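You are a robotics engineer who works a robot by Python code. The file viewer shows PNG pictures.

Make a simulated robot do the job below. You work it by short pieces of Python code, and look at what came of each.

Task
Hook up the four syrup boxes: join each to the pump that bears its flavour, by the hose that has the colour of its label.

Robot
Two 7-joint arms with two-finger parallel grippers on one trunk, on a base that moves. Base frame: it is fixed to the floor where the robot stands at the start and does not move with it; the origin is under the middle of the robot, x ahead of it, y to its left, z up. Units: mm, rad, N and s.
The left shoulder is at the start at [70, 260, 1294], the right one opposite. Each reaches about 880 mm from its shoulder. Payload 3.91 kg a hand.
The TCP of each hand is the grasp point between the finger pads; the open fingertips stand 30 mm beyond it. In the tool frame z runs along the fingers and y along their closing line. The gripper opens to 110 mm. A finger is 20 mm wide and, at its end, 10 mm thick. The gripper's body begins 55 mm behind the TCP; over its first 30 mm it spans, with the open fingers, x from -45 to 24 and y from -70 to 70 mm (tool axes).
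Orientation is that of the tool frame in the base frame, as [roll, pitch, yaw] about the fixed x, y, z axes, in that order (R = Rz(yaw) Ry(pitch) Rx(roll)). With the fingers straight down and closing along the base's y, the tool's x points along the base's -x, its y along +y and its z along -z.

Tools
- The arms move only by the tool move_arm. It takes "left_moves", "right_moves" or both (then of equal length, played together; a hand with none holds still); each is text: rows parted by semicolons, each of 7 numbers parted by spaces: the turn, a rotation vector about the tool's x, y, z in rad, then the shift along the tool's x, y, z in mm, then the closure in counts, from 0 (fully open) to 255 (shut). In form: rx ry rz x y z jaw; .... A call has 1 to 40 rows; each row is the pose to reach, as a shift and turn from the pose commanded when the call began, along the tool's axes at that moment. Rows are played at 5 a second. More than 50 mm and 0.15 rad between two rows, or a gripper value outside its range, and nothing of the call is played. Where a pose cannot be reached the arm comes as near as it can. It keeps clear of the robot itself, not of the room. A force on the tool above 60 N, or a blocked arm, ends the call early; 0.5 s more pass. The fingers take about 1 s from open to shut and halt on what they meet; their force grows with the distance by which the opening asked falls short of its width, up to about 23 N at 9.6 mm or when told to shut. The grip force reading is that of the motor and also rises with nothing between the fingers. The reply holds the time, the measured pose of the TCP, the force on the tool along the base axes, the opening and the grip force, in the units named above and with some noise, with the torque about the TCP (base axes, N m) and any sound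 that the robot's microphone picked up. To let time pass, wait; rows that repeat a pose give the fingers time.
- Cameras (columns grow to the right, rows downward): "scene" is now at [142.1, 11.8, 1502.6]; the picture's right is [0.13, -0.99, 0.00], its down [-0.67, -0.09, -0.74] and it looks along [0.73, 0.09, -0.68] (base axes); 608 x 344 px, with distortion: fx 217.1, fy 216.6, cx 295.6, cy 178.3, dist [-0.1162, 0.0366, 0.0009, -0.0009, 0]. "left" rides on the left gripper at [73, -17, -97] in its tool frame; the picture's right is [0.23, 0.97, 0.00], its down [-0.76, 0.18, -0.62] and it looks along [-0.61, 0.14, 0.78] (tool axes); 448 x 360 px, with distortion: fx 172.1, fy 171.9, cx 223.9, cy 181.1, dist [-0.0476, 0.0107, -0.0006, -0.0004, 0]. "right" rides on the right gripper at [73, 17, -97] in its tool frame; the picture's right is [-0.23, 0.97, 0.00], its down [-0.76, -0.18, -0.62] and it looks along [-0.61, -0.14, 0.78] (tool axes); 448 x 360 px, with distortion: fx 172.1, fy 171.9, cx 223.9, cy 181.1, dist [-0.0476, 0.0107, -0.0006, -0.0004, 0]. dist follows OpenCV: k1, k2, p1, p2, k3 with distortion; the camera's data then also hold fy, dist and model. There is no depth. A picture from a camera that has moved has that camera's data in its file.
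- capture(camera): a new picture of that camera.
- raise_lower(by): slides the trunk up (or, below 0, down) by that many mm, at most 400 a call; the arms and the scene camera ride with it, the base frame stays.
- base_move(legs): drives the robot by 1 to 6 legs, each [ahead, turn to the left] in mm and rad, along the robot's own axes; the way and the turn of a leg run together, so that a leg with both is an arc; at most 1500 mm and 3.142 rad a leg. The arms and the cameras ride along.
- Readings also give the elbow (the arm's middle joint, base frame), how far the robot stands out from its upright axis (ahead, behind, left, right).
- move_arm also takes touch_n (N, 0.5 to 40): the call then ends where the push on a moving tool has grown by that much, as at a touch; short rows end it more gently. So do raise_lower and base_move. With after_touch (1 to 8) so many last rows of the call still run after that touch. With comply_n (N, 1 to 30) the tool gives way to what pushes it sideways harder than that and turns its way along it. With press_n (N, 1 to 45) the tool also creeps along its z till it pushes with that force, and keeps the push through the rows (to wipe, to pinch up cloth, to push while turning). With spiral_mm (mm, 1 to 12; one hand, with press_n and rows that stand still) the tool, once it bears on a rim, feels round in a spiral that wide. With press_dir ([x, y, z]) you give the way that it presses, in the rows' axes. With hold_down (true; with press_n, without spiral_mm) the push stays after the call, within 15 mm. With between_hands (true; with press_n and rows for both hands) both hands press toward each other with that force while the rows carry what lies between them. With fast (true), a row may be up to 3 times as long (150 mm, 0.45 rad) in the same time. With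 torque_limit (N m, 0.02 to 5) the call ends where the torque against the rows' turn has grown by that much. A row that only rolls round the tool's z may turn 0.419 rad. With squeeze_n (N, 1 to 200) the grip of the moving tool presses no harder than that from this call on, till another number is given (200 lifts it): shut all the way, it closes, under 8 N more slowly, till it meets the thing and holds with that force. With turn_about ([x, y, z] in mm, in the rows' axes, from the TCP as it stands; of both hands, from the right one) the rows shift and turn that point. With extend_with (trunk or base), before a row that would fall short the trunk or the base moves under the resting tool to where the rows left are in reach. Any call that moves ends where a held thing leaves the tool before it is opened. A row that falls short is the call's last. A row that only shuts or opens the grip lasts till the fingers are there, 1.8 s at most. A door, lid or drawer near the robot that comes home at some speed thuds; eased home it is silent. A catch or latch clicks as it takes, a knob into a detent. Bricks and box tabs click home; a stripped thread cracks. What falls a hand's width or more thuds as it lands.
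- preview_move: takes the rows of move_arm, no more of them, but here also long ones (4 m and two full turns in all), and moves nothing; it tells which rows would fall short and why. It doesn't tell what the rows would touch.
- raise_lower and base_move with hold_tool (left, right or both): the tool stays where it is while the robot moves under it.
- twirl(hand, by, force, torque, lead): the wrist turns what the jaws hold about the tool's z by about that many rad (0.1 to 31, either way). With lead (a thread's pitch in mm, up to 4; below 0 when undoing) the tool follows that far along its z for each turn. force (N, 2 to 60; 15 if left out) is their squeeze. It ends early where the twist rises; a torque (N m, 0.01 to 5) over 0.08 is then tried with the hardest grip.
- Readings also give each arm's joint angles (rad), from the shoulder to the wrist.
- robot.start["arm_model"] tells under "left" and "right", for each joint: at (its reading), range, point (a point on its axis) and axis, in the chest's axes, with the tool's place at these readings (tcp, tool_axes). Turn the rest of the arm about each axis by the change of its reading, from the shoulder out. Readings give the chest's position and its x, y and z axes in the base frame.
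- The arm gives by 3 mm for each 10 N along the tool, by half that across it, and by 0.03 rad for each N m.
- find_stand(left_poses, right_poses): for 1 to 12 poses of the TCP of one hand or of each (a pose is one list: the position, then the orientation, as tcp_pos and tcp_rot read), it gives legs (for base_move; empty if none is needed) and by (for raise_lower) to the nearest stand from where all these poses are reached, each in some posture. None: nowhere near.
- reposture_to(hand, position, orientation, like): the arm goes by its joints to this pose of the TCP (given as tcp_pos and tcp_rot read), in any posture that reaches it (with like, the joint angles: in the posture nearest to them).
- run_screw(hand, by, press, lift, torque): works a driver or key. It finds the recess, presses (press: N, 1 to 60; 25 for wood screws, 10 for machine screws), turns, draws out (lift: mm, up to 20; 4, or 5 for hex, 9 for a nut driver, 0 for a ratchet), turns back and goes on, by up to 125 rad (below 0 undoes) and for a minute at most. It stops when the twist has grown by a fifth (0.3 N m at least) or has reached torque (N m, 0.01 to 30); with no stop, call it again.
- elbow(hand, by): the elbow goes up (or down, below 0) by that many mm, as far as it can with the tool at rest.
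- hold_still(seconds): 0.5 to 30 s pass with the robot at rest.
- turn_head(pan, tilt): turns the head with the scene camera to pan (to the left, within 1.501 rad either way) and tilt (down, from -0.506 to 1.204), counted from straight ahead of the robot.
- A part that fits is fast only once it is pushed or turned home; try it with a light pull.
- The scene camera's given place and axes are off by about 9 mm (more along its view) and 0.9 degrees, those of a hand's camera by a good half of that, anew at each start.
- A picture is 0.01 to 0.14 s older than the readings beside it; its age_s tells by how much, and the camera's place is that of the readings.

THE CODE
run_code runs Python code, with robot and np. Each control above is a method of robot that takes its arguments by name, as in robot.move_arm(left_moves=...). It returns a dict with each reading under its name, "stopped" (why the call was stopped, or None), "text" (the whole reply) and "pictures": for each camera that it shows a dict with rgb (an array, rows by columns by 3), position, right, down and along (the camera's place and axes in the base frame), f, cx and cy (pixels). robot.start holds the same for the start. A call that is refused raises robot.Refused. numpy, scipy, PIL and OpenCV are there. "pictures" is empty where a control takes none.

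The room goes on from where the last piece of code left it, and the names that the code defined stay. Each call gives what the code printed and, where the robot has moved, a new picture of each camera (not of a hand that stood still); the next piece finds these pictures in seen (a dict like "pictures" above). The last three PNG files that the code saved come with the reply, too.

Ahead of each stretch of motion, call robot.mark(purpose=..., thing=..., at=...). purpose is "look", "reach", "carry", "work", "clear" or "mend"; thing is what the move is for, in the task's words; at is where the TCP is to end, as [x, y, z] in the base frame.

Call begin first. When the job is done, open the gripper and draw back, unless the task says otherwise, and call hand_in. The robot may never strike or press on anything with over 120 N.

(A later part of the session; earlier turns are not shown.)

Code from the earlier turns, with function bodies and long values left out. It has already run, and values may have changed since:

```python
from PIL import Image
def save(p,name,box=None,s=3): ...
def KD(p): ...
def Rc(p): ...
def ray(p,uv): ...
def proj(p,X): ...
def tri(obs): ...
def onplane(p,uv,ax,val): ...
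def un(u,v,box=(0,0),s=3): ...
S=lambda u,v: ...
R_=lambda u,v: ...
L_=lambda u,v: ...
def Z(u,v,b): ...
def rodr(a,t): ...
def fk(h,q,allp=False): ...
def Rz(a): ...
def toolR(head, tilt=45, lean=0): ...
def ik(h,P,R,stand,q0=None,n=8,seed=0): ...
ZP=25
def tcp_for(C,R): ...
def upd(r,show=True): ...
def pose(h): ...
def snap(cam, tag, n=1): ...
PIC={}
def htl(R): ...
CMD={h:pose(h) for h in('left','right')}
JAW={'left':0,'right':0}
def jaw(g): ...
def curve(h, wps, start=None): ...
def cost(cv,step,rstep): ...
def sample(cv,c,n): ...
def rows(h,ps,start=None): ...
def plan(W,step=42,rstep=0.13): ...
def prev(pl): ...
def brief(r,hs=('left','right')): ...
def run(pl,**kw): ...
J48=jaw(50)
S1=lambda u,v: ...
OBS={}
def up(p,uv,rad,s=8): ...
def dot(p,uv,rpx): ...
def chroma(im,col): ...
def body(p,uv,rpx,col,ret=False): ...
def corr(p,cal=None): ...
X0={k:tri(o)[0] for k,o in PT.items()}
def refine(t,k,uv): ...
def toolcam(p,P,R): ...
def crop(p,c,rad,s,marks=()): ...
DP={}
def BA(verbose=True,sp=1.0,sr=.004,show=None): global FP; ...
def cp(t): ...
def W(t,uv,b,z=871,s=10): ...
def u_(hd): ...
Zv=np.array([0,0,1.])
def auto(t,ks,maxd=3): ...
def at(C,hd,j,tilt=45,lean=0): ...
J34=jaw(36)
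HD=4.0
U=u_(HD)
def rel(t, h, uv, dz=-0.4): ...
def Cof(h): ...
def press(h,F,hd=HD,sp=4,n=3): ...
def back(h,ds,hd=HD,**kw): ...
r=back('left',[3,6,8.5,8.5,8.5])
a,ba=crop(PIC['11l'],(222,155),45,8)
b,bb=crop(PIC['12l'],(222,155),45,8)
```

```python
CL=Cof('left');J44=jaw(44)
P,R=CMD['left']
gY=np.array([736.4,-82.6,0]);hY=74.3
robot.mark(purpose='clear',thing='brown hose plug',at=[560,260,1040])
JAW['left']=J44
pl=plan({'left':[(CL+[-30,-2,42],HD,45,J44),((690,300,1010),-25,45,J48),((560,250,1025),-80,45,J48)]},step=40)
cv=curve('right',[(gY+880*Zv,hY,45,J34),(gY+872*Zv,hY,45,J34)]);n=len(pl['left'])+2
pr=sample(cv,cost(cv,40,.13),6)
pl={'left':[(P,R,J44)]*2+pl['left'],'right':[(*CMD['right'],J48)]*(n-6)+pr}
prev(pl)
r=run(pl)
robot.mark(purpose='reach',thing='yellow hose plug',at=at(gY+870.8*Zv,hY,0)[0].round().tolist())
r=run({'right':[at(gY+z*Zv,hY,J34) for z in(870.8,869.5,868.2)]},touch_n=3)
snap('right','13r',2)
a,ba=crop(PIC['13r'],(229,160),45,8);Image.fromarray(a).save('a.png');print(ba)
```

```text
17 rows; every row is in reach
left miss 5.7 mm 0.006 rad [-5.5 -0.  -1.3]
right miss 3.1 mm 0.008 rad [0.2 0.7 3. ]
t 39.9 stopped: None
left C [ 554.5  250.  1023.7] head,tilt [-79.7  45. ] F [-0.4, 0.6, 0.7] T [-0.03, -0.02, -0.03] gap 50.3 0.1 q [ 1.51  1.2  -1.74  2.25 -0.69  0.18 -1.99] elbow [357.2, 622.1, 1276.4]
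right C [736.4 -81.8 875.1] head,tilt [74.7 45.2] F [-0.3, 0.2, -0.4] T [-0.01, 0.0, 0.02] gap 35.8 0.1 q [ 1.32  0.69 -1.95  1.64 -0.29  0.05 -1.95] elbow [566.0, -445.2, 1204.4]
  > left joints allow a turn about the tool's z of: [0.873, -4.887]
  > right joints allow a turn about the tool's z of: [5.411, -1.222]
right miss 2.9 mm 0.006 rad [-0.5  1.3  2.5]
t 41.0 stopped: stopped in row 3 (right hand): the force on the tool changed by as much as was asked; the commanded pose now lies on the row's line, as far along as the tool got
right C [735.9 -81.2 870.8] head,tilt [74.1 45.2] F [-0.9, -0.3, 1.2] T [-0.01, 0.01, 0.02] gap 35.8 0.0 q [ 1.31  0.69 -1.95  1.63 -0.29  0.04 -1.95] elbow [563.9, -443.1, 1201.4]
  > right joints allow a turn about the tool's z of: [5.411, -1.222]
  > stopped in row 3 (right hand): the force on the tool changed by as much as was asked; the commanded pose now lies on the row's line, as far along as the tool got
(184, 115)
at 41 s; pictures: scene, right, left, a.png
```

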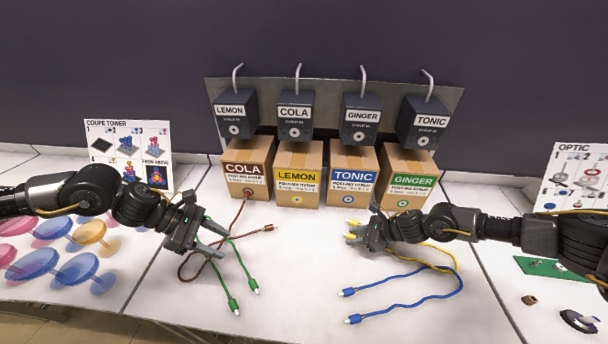

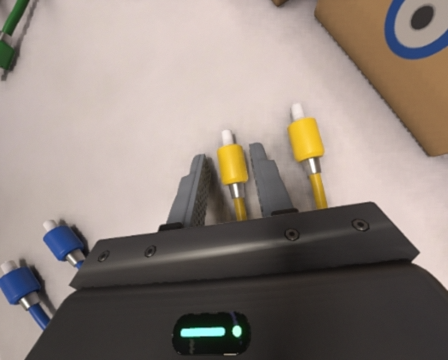

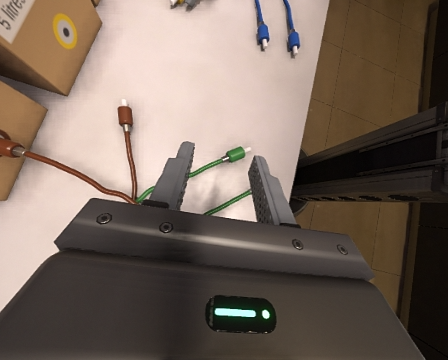

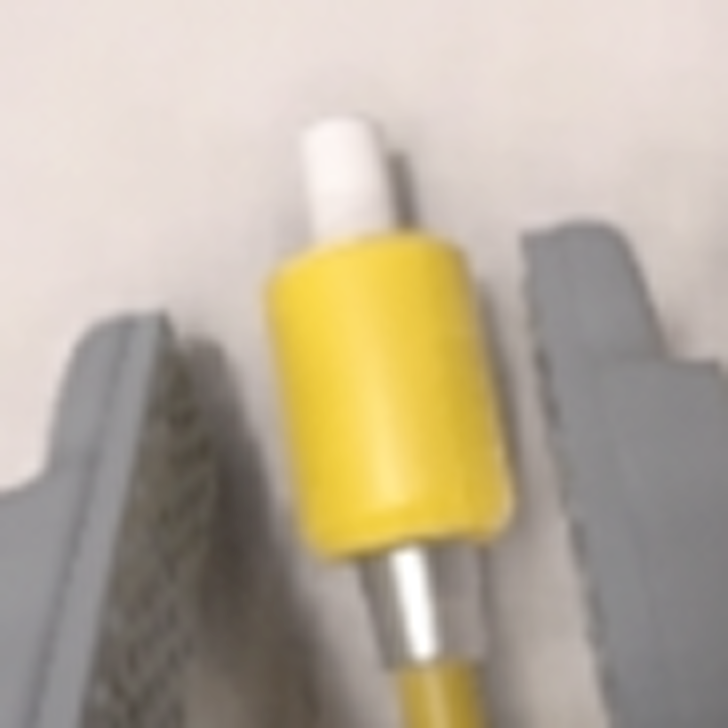

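```python
print(rel('13r','right',un(337,117,ba,8)),rel('13r','right',un(435,662,ba,8)))
def grip(h):
    P,R=CMD[h];r=run({h:[(P,R,255)]*3});return 18<r[h+'_finger_gap']<22
def carry(h,wps,step=15,rstep=.07,lift=(2,6,12,20),**kw):
    P,R=CMD[h];ps=[(P+z*Zv,R,255) for z in lift]
    cv=curve(h,wps,start=ps[-1][:2] if ps else None);c=cost(cv,step,rstep);n=int(np.ceil(c[-1]+1.3))
    ps+=sample(cv,c,n);return ps
def play(h,ps,**kw):
    k=int(np.ceil(len(ps)/40));m=int(np.ceil(len(ps)/k))
    for i in range(k):
        r=run({h:ps[i*m:(i+1)*m]},**kw)
        if r['stopped']: break
    return r
if grip('right'):
    snap('right','14r',2)
    pre=X0['bL']-55*U+1.5*Zv
    ps=carry('right',[((738,-55,918),70,45,255),((748,50,928),38,45,255),(pre,HD,45,255)])
    prev({'right':ps})
    robot.mark(purpose='carry',thing='yellow hose to LEMON box',at=ps[-1][0].round().tolist())
    r=play('right',ps);snap('right','15r',3)
    a,ba=crop(PIC['14r'],(229,130),75,5);b,bb=crop(PIC['15r'],(229,130),75,5);print(ba,bb)
    Image.fromarray(np.hstack([a,b])).save('a.png')
```

```text
[28.08 -2.06 -0.4 ] [-30.4  -2.8  -0.4]
right miss 0.4 mm 0.000 rad [ 0.4 -0.1  0.1]
t 42.1 stopped: None
right C [736.3 -81.3 870.9] head,tilt [74.1 45.2] F [-0.2, -0.9, 0.0] T [-0.02, 0.0, 0.04] gap 19.2 22.8 q [ 1.31  0.69 -1.95  1.63 -0.29  0.04 -1.95] elbow [563.9, -443.1, 1201.4]
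  > right joints allow a turn about the tool's z of: [5.411, -1.222]
25 rows; every row is in reach
right miss 2.7 mm 0.005 rad [-2.6 -0.2 -1. ]
t 47.6 stopped: None
right C [777.9 113.  909.3] head,tilt [ 4.1 45.2] F [0.5, -0.4, -0.8] T [0.03, -0.01, 0.09] gap 19.2 23.2 q [ 1.19 -0.11 -1.57  1.27 -1.15 -1.13 -0.47] elbow [596.3, -153.9, 1153.0]
  > right joints allow a turn about the tool's z of: [5.236, -3.142]
(154, 55) (154, 55)
at 48 s; pictures: scene, right, a.png
```

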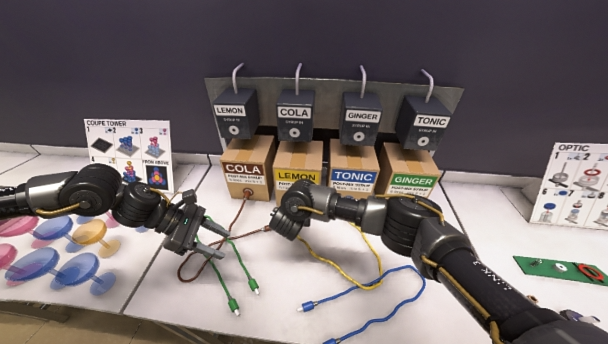

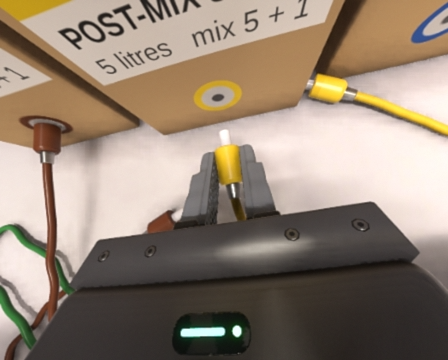

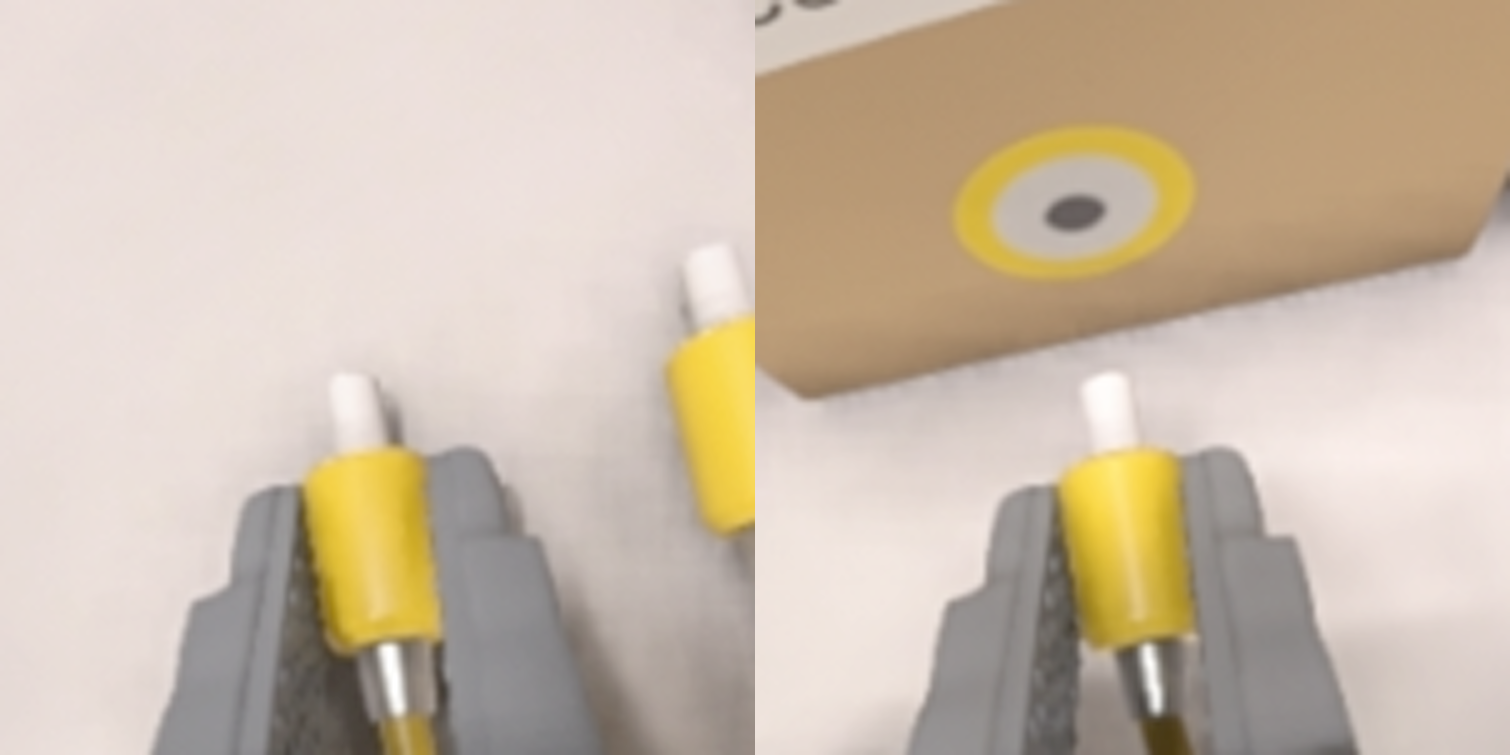

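```python
auto('15r',['bL'],6)
BA(False,show=['bC','bL','bT','bG'])
print(DP['15r'])
print('tip',rel('15r','right',un(1104-755,374,bb,5)),'nose mid',rel('15r','right',un(1110-755,415,bb,5)),'ferrule end',rel('15r','right',un(1159-755,716,bb,5)))
C=Cof('right');print('cmd',C,'socket rel',Rz(np.radians(-HD))@(X0['bL']-C), rel('15r','right',OBS[('15r','bL')],X0['bL'][2]-C[2]))
print('box edge',[onplane(cp('15r'),un(u-755,v,bb,5),2,860.6) for u,v in((806,399),(1463,255))])
save(snap('scene','15s',3),'a.png',(160,150,480,344),4)
save(PIC['15r'],'b.png',None,3)
save(snap('left','15l',3),'c.png',None,3)
```

```text
15r bL [217.53  97.98] [ 0.  -0.8] True
scene [ 6.45 -1.    7.32] [0.08 0.58 0.97]
left [ 1.04  0.29 -3.64] [ 0.29 -0.08  0.46]
right [-1.34 -0.61  0.79] [ 0.22 -0.88 -0.28]
bC [843.1 307.7 908.6] [1.  0.8 1.1]
bG [ 881.6 -267.6  908.7] [1.3 1.1 1.1]
bL [835.4 117.1 908.8] [0.7 0.6 1. ]
bT [868.6 -67.5 908.6] [0.9 0.7 1.1]
cost 52.8396180100661 finger [ 9.32 29.59  0.68]
[-0.    0.3   0.15 -0.    0.   -0.  ]
tip [28.33 -0.1  -0.4 ] nose mid [20.92  0.03 -0.4 ] ferrule end [-30.36   0.08  -0.4 ]
cmd [780.39 113.26 910.18] socket rel [55.12 -0.04 -1.42] [59.69  0.48 -1.42]
box edge [array([832.22, 194.51, 860.6 ]), array([841.59,  40.87, 860.6 ])]
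at 54 s; pictures: a.png, b.png, c.png
```

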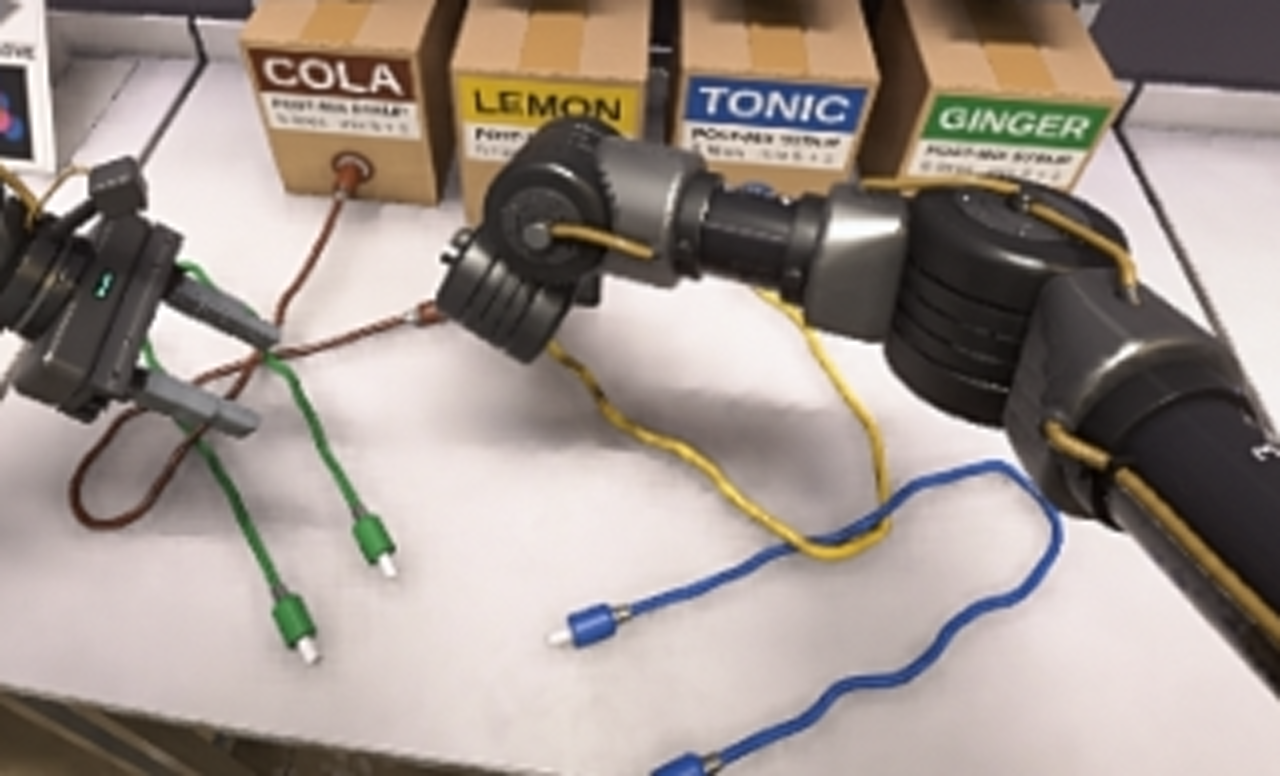

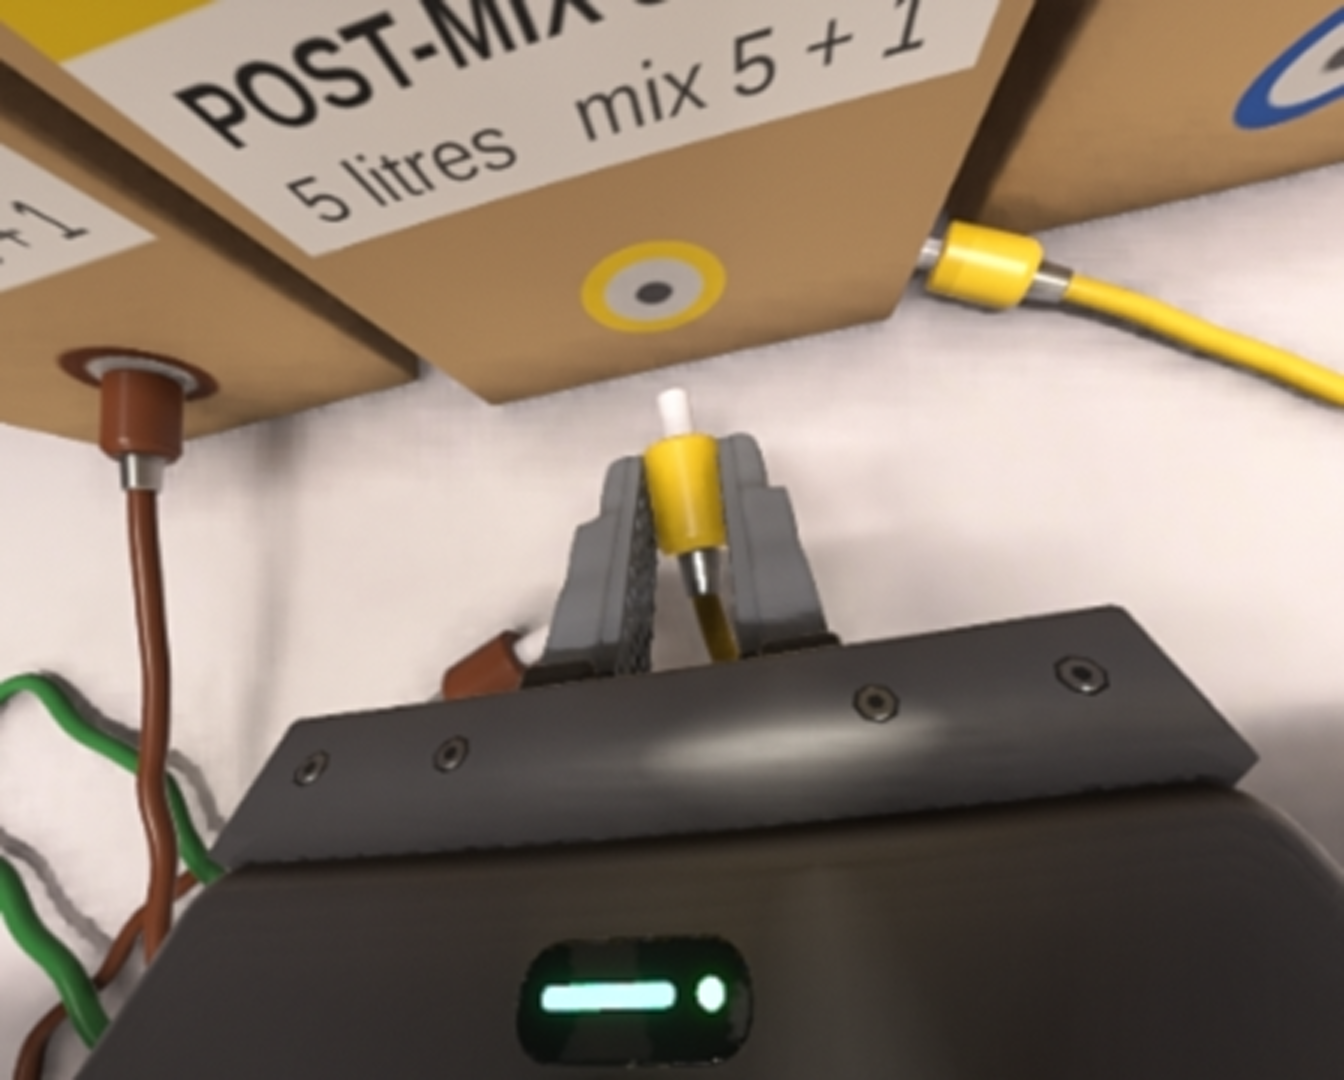

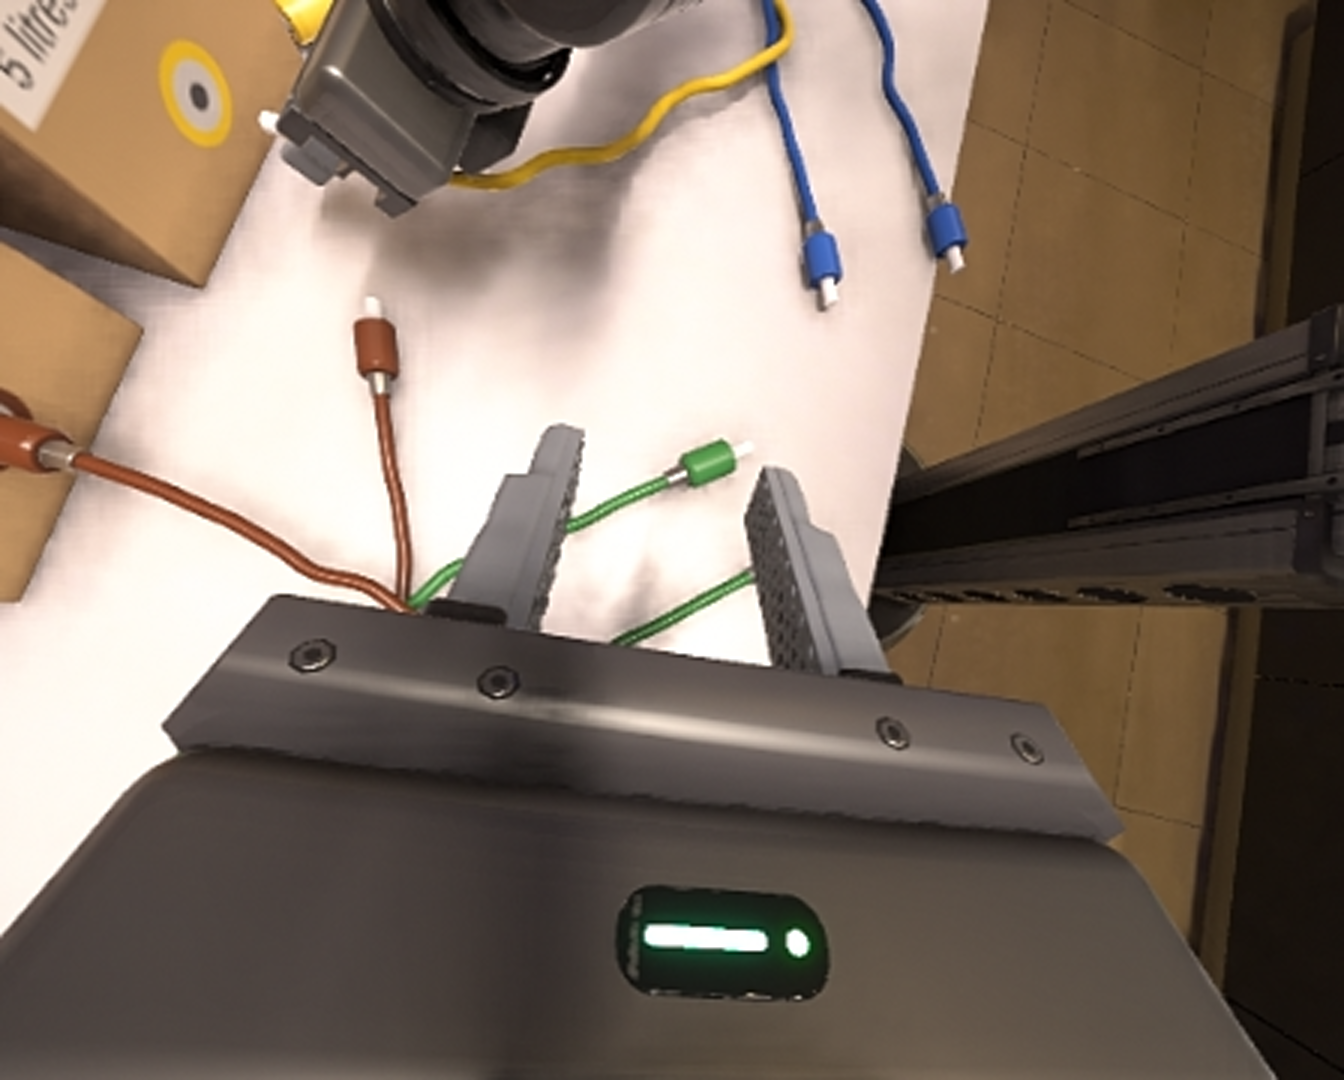

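```python
def relC(h,k):
    P,R=pose(h);v=Rz(np.radians(-HD))@(P+R[:,2]*ZP-X0[k]);print('C from socket',v);return v
S_=X0['bL']+1.3*Zv
robot.mark(purpose='work',thing='yellow hose plug into LEMON box',at=at(S_-11*U,HD,0)[0].round().tolist())
run({'right':[at(S_-d*U,HD,255) for d in(48,38,31)]})
r=press('right',25)
relC('right','bL')
snap('right','16r',3)
a,ba=crop(PIC['16r'],(229,155),45,8)
b,bb=crop(snap('scene','16s',3),(375,280),45,8)
Image.fromarray(np.hstack([a,b])).save('a.png')
```

```text
right miss 2.0 mm 0.005 rad [-2.  -0.2  0.2]
t 55.1 stopped: None
right C [802.5 114.7 910.3] head,tilt [ 4.2 45.1] F [-1.3, -1.2, -0.4] T [0.01, -0.01, 0.02] gap 19.2 22.8 q [ 1.23 -0.11 -1.61  1.19 -1.04 -1.05 -0.56] elbow [598.9, -153.0, 1166.2]
  > right joints allow a turn about the tool's z of: [4.712, -3.142]
right miss 23.3 mm 0.044 rad [23.3  0.1  1.4]
t 60.2 stopped: stopped in row 3 (right hand): it sank and bears again, or is held from two sides; the commanded pose is now the measured one
right C [827.  114.8 910.7] head,tilt [ 3.6 42.5] F [-3.4, -1.7, 1.6] T [-0.09, -0.04, 0.04] gap 19.2 23.7 q [ 1.25 -0.14 -1.6   1.06 -0.99 -0.94 -0.65] elbow [597.5, -140.6, 1176.4]
  > right joints allow a turn about the tool's z of: [4.363, -3.142]
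  > the right tool went since the first touch: [11.9, 1.1, 1.0]
  > heard: snap
  > stopped in row 3 (right hand): it sank and bears again, or is held from two sides; the commanded pose is now the measured one
C from socket [-8.55 -1.65  1.91]
at 60 s; pictures: scene, right, a.png
```

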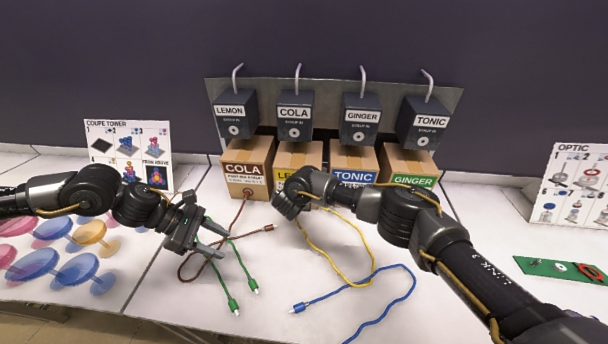

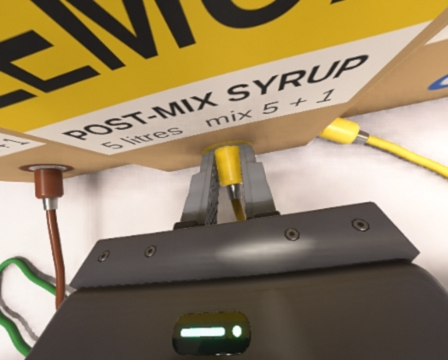

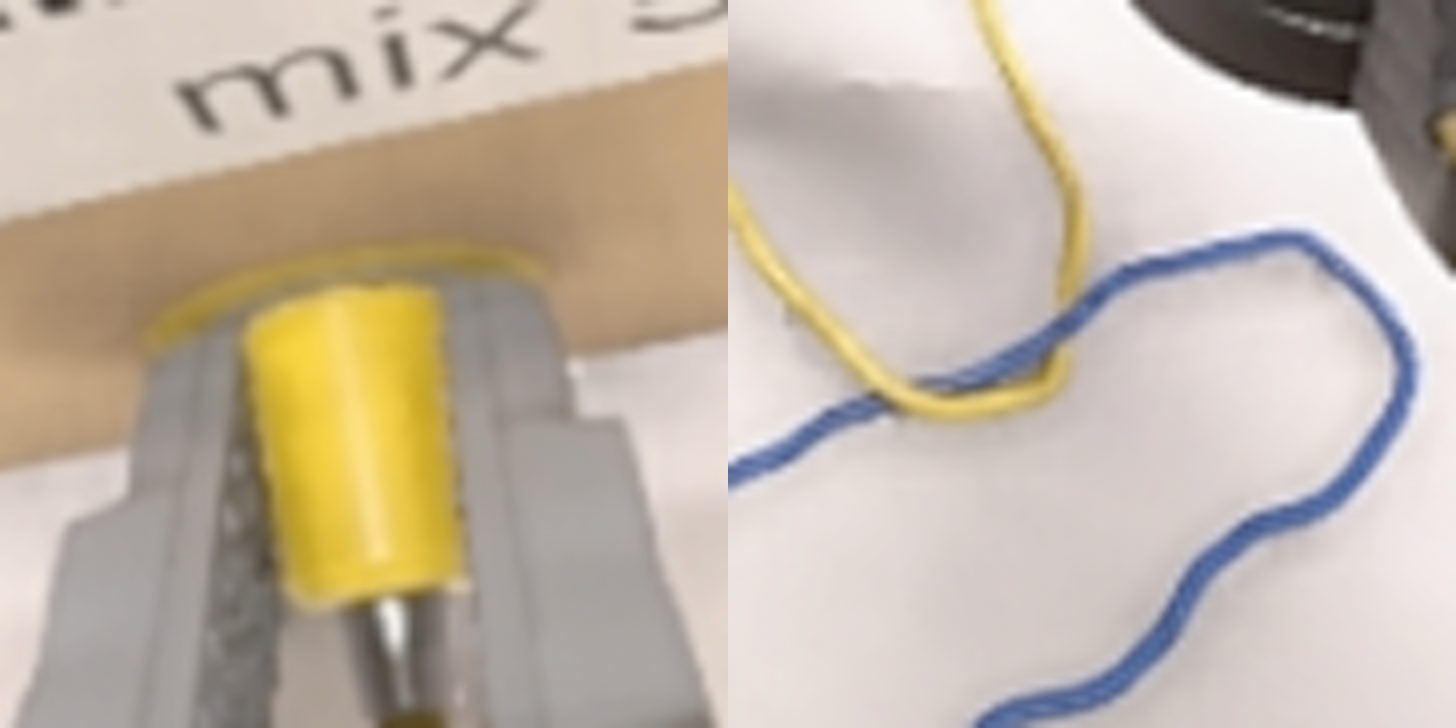

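```python
robot.mark(purpose='work',thing='yellow hose plug: light pull',at=(pose('right')[0]-4*U).round().tolist())
r=back('right',[2.5,4.5,4.5,4.5]);v=relC('right','bL')
snap('right','17r',2)
a,ba=crop(PIC['17r'],(229,155),45,8);Image.fromarray(a).save('a.png')
p=corr(PIC['16r'])
print([onplane(p,uv,2,871) for uv in((341,129),(364,137),(400,149),(447,168))])
p=corr(PIC['15r'])
print([onplane(p,un(*uv),2,871) for uv in((940,258),(985,266),(1070,287),(1200,335))])
```

```text
right miss 4.3 mm 0.006 rad [ 4.3  0.3 -0.3]
t 61.0 stopped: None
right C [826.9 114.9 910.5] head,tilt [ 3.7 42.9] F [4.6, 0.0, 2.2] T [-0.01, -0.19, 0.1] gap 19.2 22.8 q [ 1.25 -0.13 -1.6   1.08 -0.99 -0.95 -0.64] elbow [601.3, -143.1, 1176.4]
  > right joints allow a turn about the tool's z of: [4.363, -3.142]
pull 4.6
C from socket [-8.64 -1.61  1.72]
[array([851.53,   7.95, 871.  ]), array([840.78, -11.48, 871.  ]), array([825.15, -40.79, 871.  ]), array([802.92, -75.76, 871.  ])]
[array([855.41,  23.41, 871.  ]), array([849.9,   9.7, 871. ]), array([837.91, -14.94, 871.  ]), array([815.54, -49.38, 871.  ])]
at 61 s; pictures: scene, a.png
```

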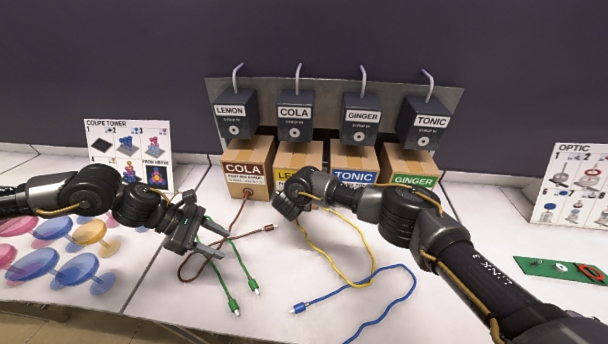

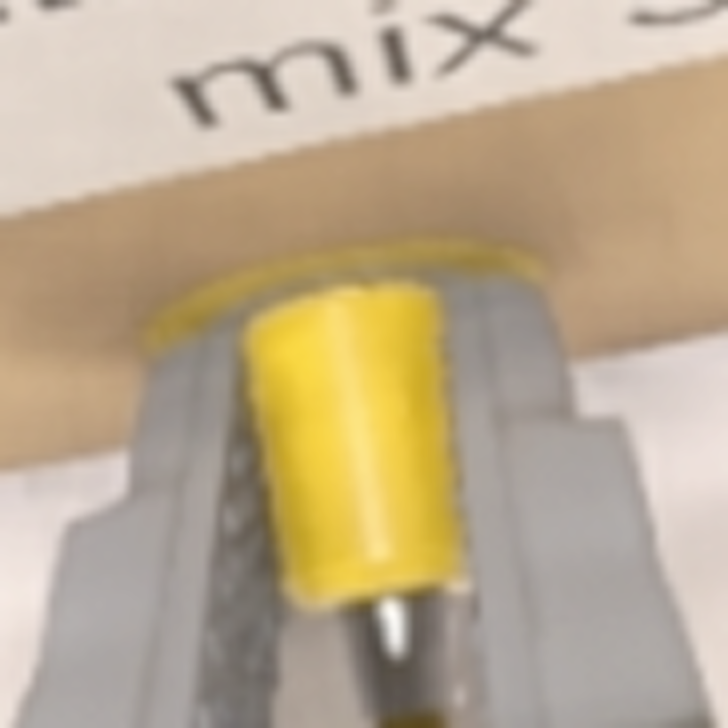

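```python
def release(h,wps,step=38,j=None):
    j=j or J44;C=Cof(h);P,R=CMD[h];JAW[h]=j;hd=htl(R)[0]
    pl=plan({h:[(C-30*u_(hd)+42*Zv,hd,45,j)]+wps},step=step)
    return [(P,R,j)]*2+pl[h]
J30=jaw(30)
ps=release('right',[((772,20,975),35,45,J34),((812,-62,905),60,45,J30)])
prev({'right':ps})
robot.mark(purpose='mend',thing='yellow hose, plug stuck between the boxes',at=ps[-1][0].round().tolist())
r=play('right',ps)
save(snap('right','18r',3),'a.png',None,3)
save(snap('left','18l',3),'b.png',(150,0,380,160),5)
```

```text
13 rows; every row is in reach
right miss 3.9 mm 0.014 rad [-3.7 -0.7 -1. ]
t 65.0 stopped: None
right C [808.1 -62.7 903.9] head,tilt [60.  44.5] F [0.6, 0.0, 0.2] T [0.04, 0.0, -0.01] gap 30.5 0.0 q [ 1.2   0.61 -1.59  1.52 -0.54 -0.12 -1.84] elbow [569.8, -420.1, 1178.2]
  > right joints allow a turn about the tool's z of: [5.585, -1.571]
at 65 s; pictures: scene, right, a.png, b.png
```

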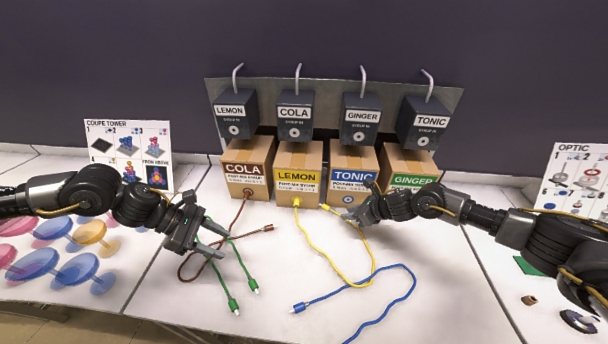

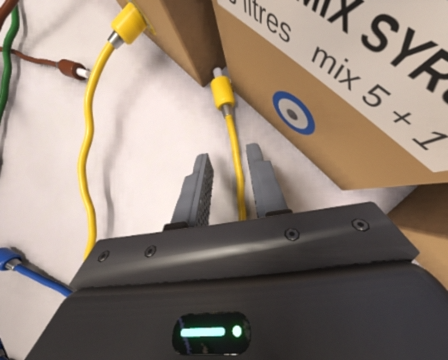

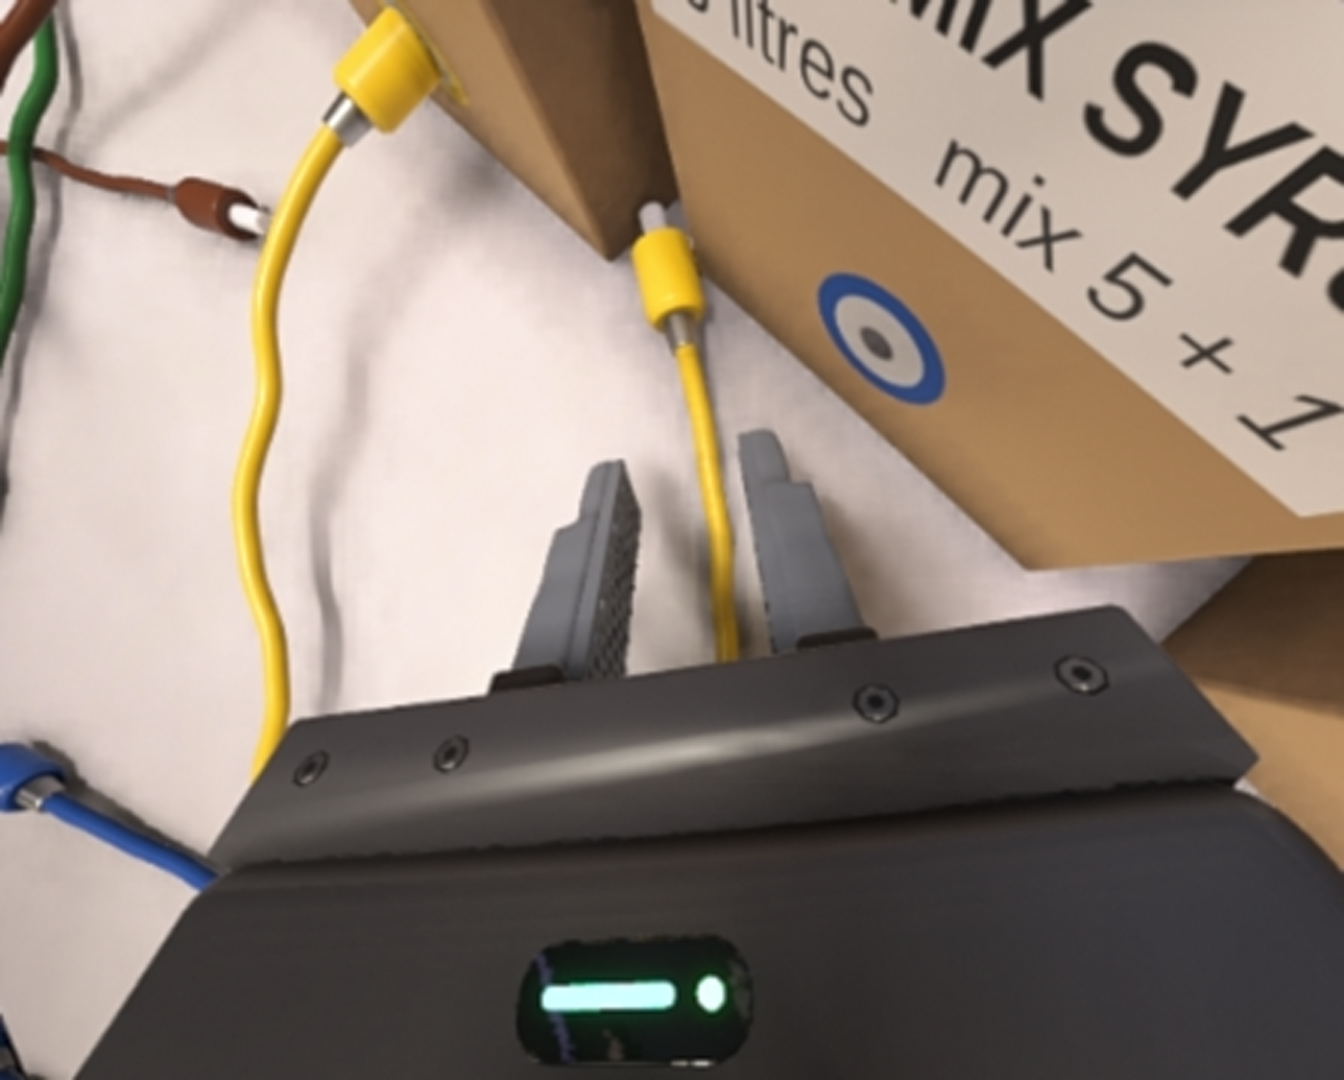

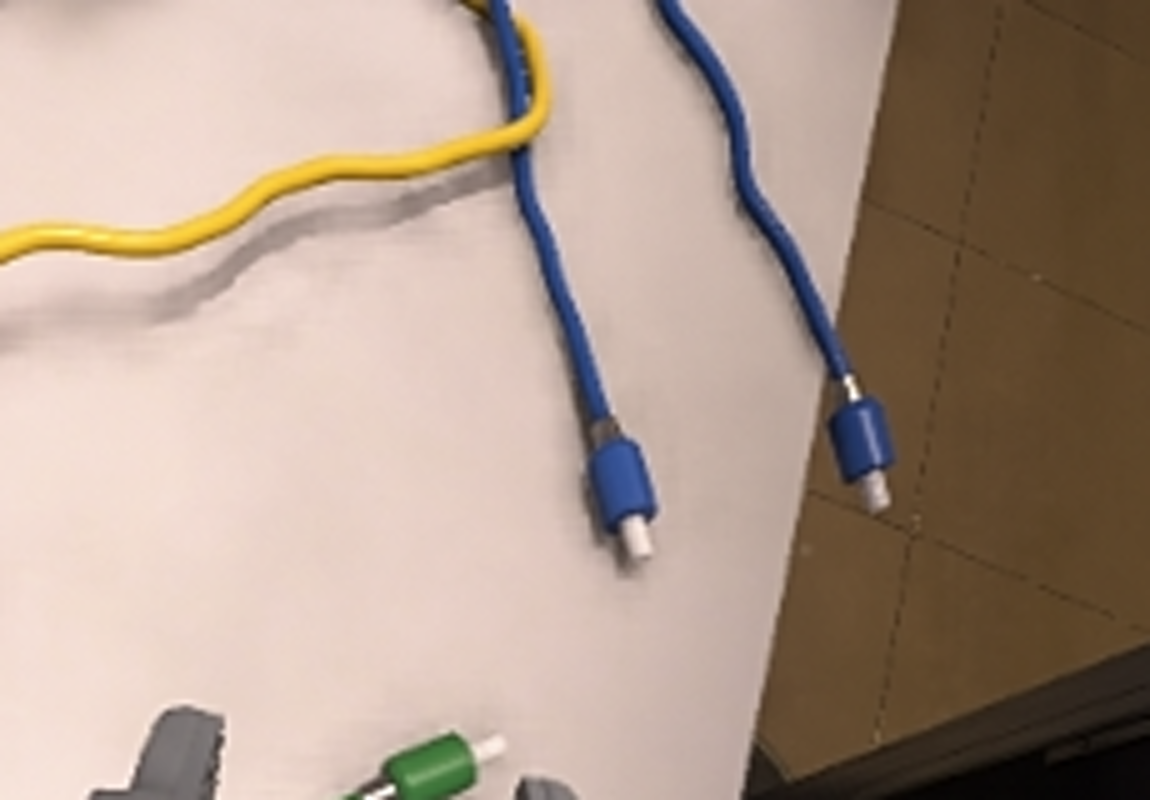

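```python
snap('left','19l',3)
for t in('15l','18l','19l'):
    p=corr(PIC[t]);g0={'15l':un(946,228),'18l':un(861,438,(150,0),5),'19l':un(861,438,(150,0),5)}[t]
    uv=body(p,g0,5.5,'B');uv2=body(p,un(820,255),5.5,'B');print(t,uv,onplane(p,uv,2,870),uv2,onplane(p,uv2,2,871))
p=corr(PIC['18l'])
print('edge',[onplane(p,un(*uv,(150,0),5),2,860.6) for uv in((897,0),(830,380),(745,795))])
print('Bn',[onplane(p,un(*uv,(150,0),5),2,867) for uv in((880,505),(846,376),(742,180),(668,0))])
print('Bf',[onplane(p,un(*uv,(150,0),5),2,871) for uv in((642,552),(600,420))])
save(PIC['19l'],'a.png',(150,0,380,160),5)
for stand in [(166,6.7,0.067,1294),(166,6.7,0.067,1400)]:
    R=toolR(120,45);o=ik('right',tcp_for((392,-20,868),R),R,stand,n=3);print(stand,'err %.1f margin %.2f'%o[1:3],o[3],o[4].round())
prev({'right':[at((560,-80,1000),90,J44),at((410,-45,940),118,J44),at((392,-20,868),120,J44)]})
```

```text
15l [314.67  75.37] [418.41 -39.28 870.  ] [273.43  84.86] [497.82  26.18 871.  ]
18l [321.86  87.12] [396.29 -21.03 870.  ] [273.    84.67] [499.24  25.34 871.  ]
19l [321.86  87.12] [396.3  -21.02 870.  ] [273.    84.67] [499.24  25.34 871.  ]
edge [array([ 429.38, -269.84,  860.6 ]), array([412.06, -50.9 , 860.6 ]), array([400.65, 145.68, 860.6 ])]
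Bn [array([378.6 ,   2.53, 867.  ]), array([408.59, -49.44, 867.  ]), array([ 478.82, -119.33,  867.  ]), array([ 535.91, -191.89,  867.  ])]
Bf [array([474.15,  72.87, 871.  ]), array([506.45,  26.36, 871.  ])]
(166, 6.7, 0.067, 1294) err 0.0 margin 0.28 [ 0.86  0.64 -1.6   2.23 -0.84 -0.25 -2.36] [ 510. -432. 1084.]
(166, 6.7, 0.067, 1400) err 0.0 margin 0.33 [ 0.75  0.59 -1.73  1.91 -0.64 -0.17 -2.68] [ 486. -419. 1154.]
3 rows; every row is in reach
at 65 s; pictures: scene, a.png
```

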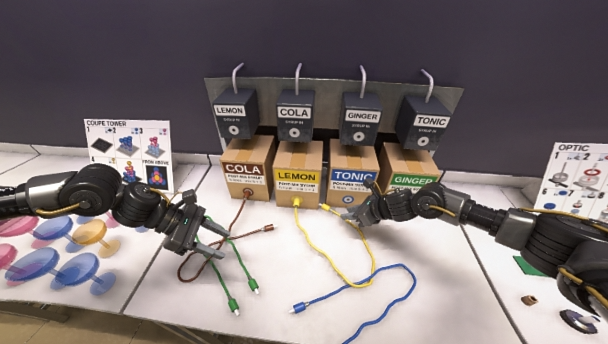

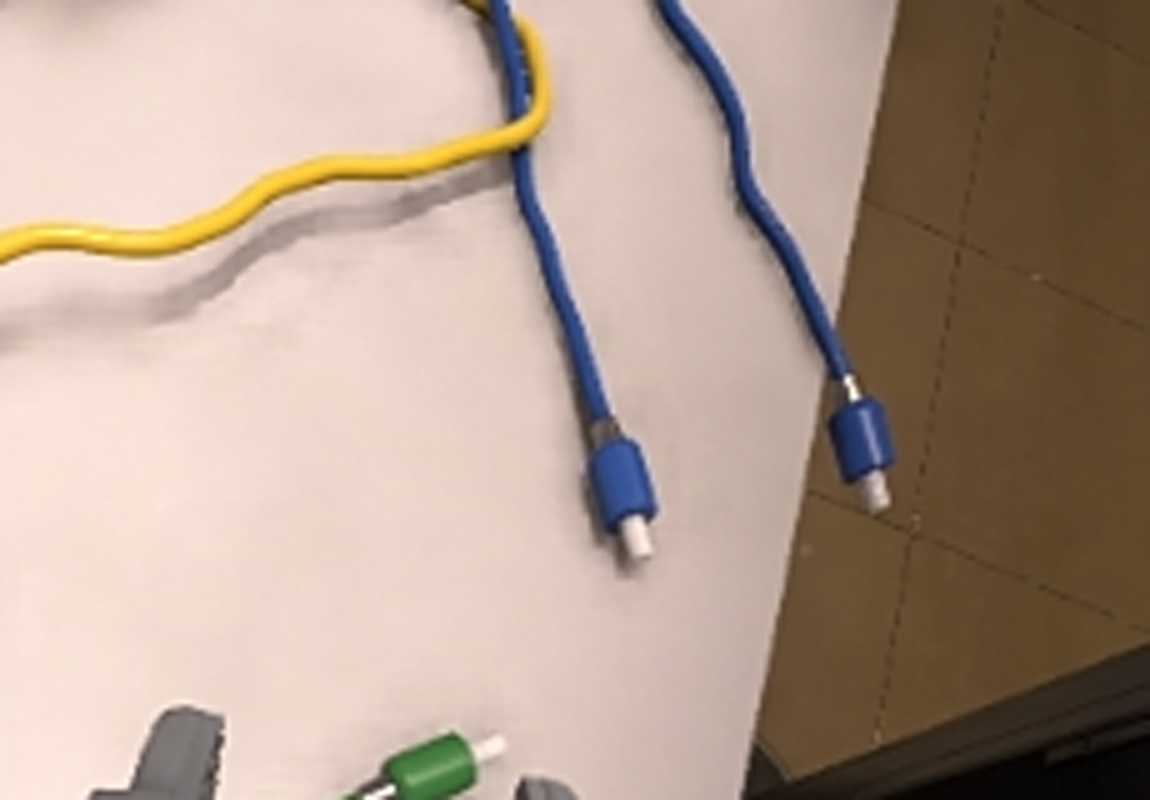

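```python
p=corr(PIC['18r'])
H=[onplane(p,un(*uv),2,z) for uv,z in(((652,203),871),((684,348),870),((703,440),868),((712,485),867),((720,530),866),((727,620),865))];print(np.round(H,1).tolist())
g=(H[2]+H[3])/2;d=H[2]-H[4];hd=np.degrees(np.arctan2(d[1],d[0]));print(g,hd)
g=g*[1,1,0];hd=float(np.clip(hd,57,64))
robot.mark(purpose='mend',thing='yellow hose, plug stuck between the boxes',at=at((770,-32,874),76,0)[0].round().tolist())
run({'right':[at(g+z*Zv,hd,jaw(26)) for z in(890,878,873)]})
r=run({'right':[at(g+z*Zv,hd,jaw(26)) for z in(871,869.5,868.2)]},touch_n=3)
P,R=CMD['right'];JP=jaw(2)
r=run({'right':[(P,R,JP)]*2})
if 4<r['right_finger_gap']<10:
    pl=plan({'right':[(g+[-22,0,873],hd+8,45,JP),((770,-32,873),76,45,JP)]},step=8,rstep=.05)
    run(pl)
save(snap('right','20r',3),'a.png',None,3)
save(snap('left','20l',3),'b.png',(150,0,380,160),5)
```

```text
[[865.8, 36.6, 871.0], [838.7, -15.5, 870.0], [822.6, -45.2, 868.0], [815.0, -59.3, 867.0], [807.1, -73.0, 866.0], [789.4, -98.1, 865.0]]
[818.8  -52.29 867.5 ] 60.8189154316929
right miss 2.2 mm 0.006 rad [-0.5  2.1  0. ]
t 66.0 stopped: None
right C [818.3 -50.1 873.1] head,tilt [61.  45.2] F [0.1, -0.9, -0.4] T [0.0, 0.01, 0.0] gap 26.1 0.0 q [ 1.16  0.55 -1.6   1.4  -0.48 -0.08 -1.92] elbow [571.7, -397.0, 1154.6]
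  > right joints allow a turn about the tool's z of: [6.283, -1.571]
right miss 3.9 mm 0.004 rad [-0.4  2.6  2.9]
t 67.5 stopped: stopped in row 3 (right hand): the force on the tool changed by as much as was asked; the commanded pose now lies on the row's line, as far along as the tool got
right C [818.5 -49.6 871.2] head,tilt [60.9 45.1] F [0.0, 0.0, 0.9] T [-0.02, 0.0, -0.03] gap 26.1 0.1 q [ 1.15  0.55 -1.61  1.39 -0.48 -0.08 -1.92] elbow [572.8, -397.7, 1156.7]
  > right joints allow a turn about the tool's z of: [6.283, -1.571]
  > stopped in row 3 (right hand): the force on the tool changed by as much as was asked; the commanded pose now lies on the row's line, as far along as the tool got
right miss 0.0 mm 0.000 rad [0. 0. 0.]
t 68.4 stopped: None
right C [818.5 -49.6 871.2] head,tilt [60.9 45.1] F [0.3, 0.6, -0.5] T [0.04, 0.02, -0.01] gap 7.3 11.2 q [ 1.15  0.55 -1.61  1.39 -0.48 -0.08 -1.92] elbow [572.8, -397.7, 1156.7]
  > right joints allow a turn about the tool's z of: [6.283, -1.571]
right miss 1.0 mm 0.002 rad [ 0.3  0.6 -0.8]
t 70.7 stopped: None
right C [770.3 -31.4 872.3] head,tilt [76.  45.1] F [0.3, -0.3, 0.0] T [0.02, -0.01, -0.02] gap 7.3 11.4 q [ 1.18  0.56 -1.65  1.44 -0.52  0.07 -2.06] elbow [574.7, -400.4, 1164.2]
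  > right joints allow a turn about the tool's z of: [5.76, -1.396]
at 71 s; pictures: scene, right, a.png, b.png
```

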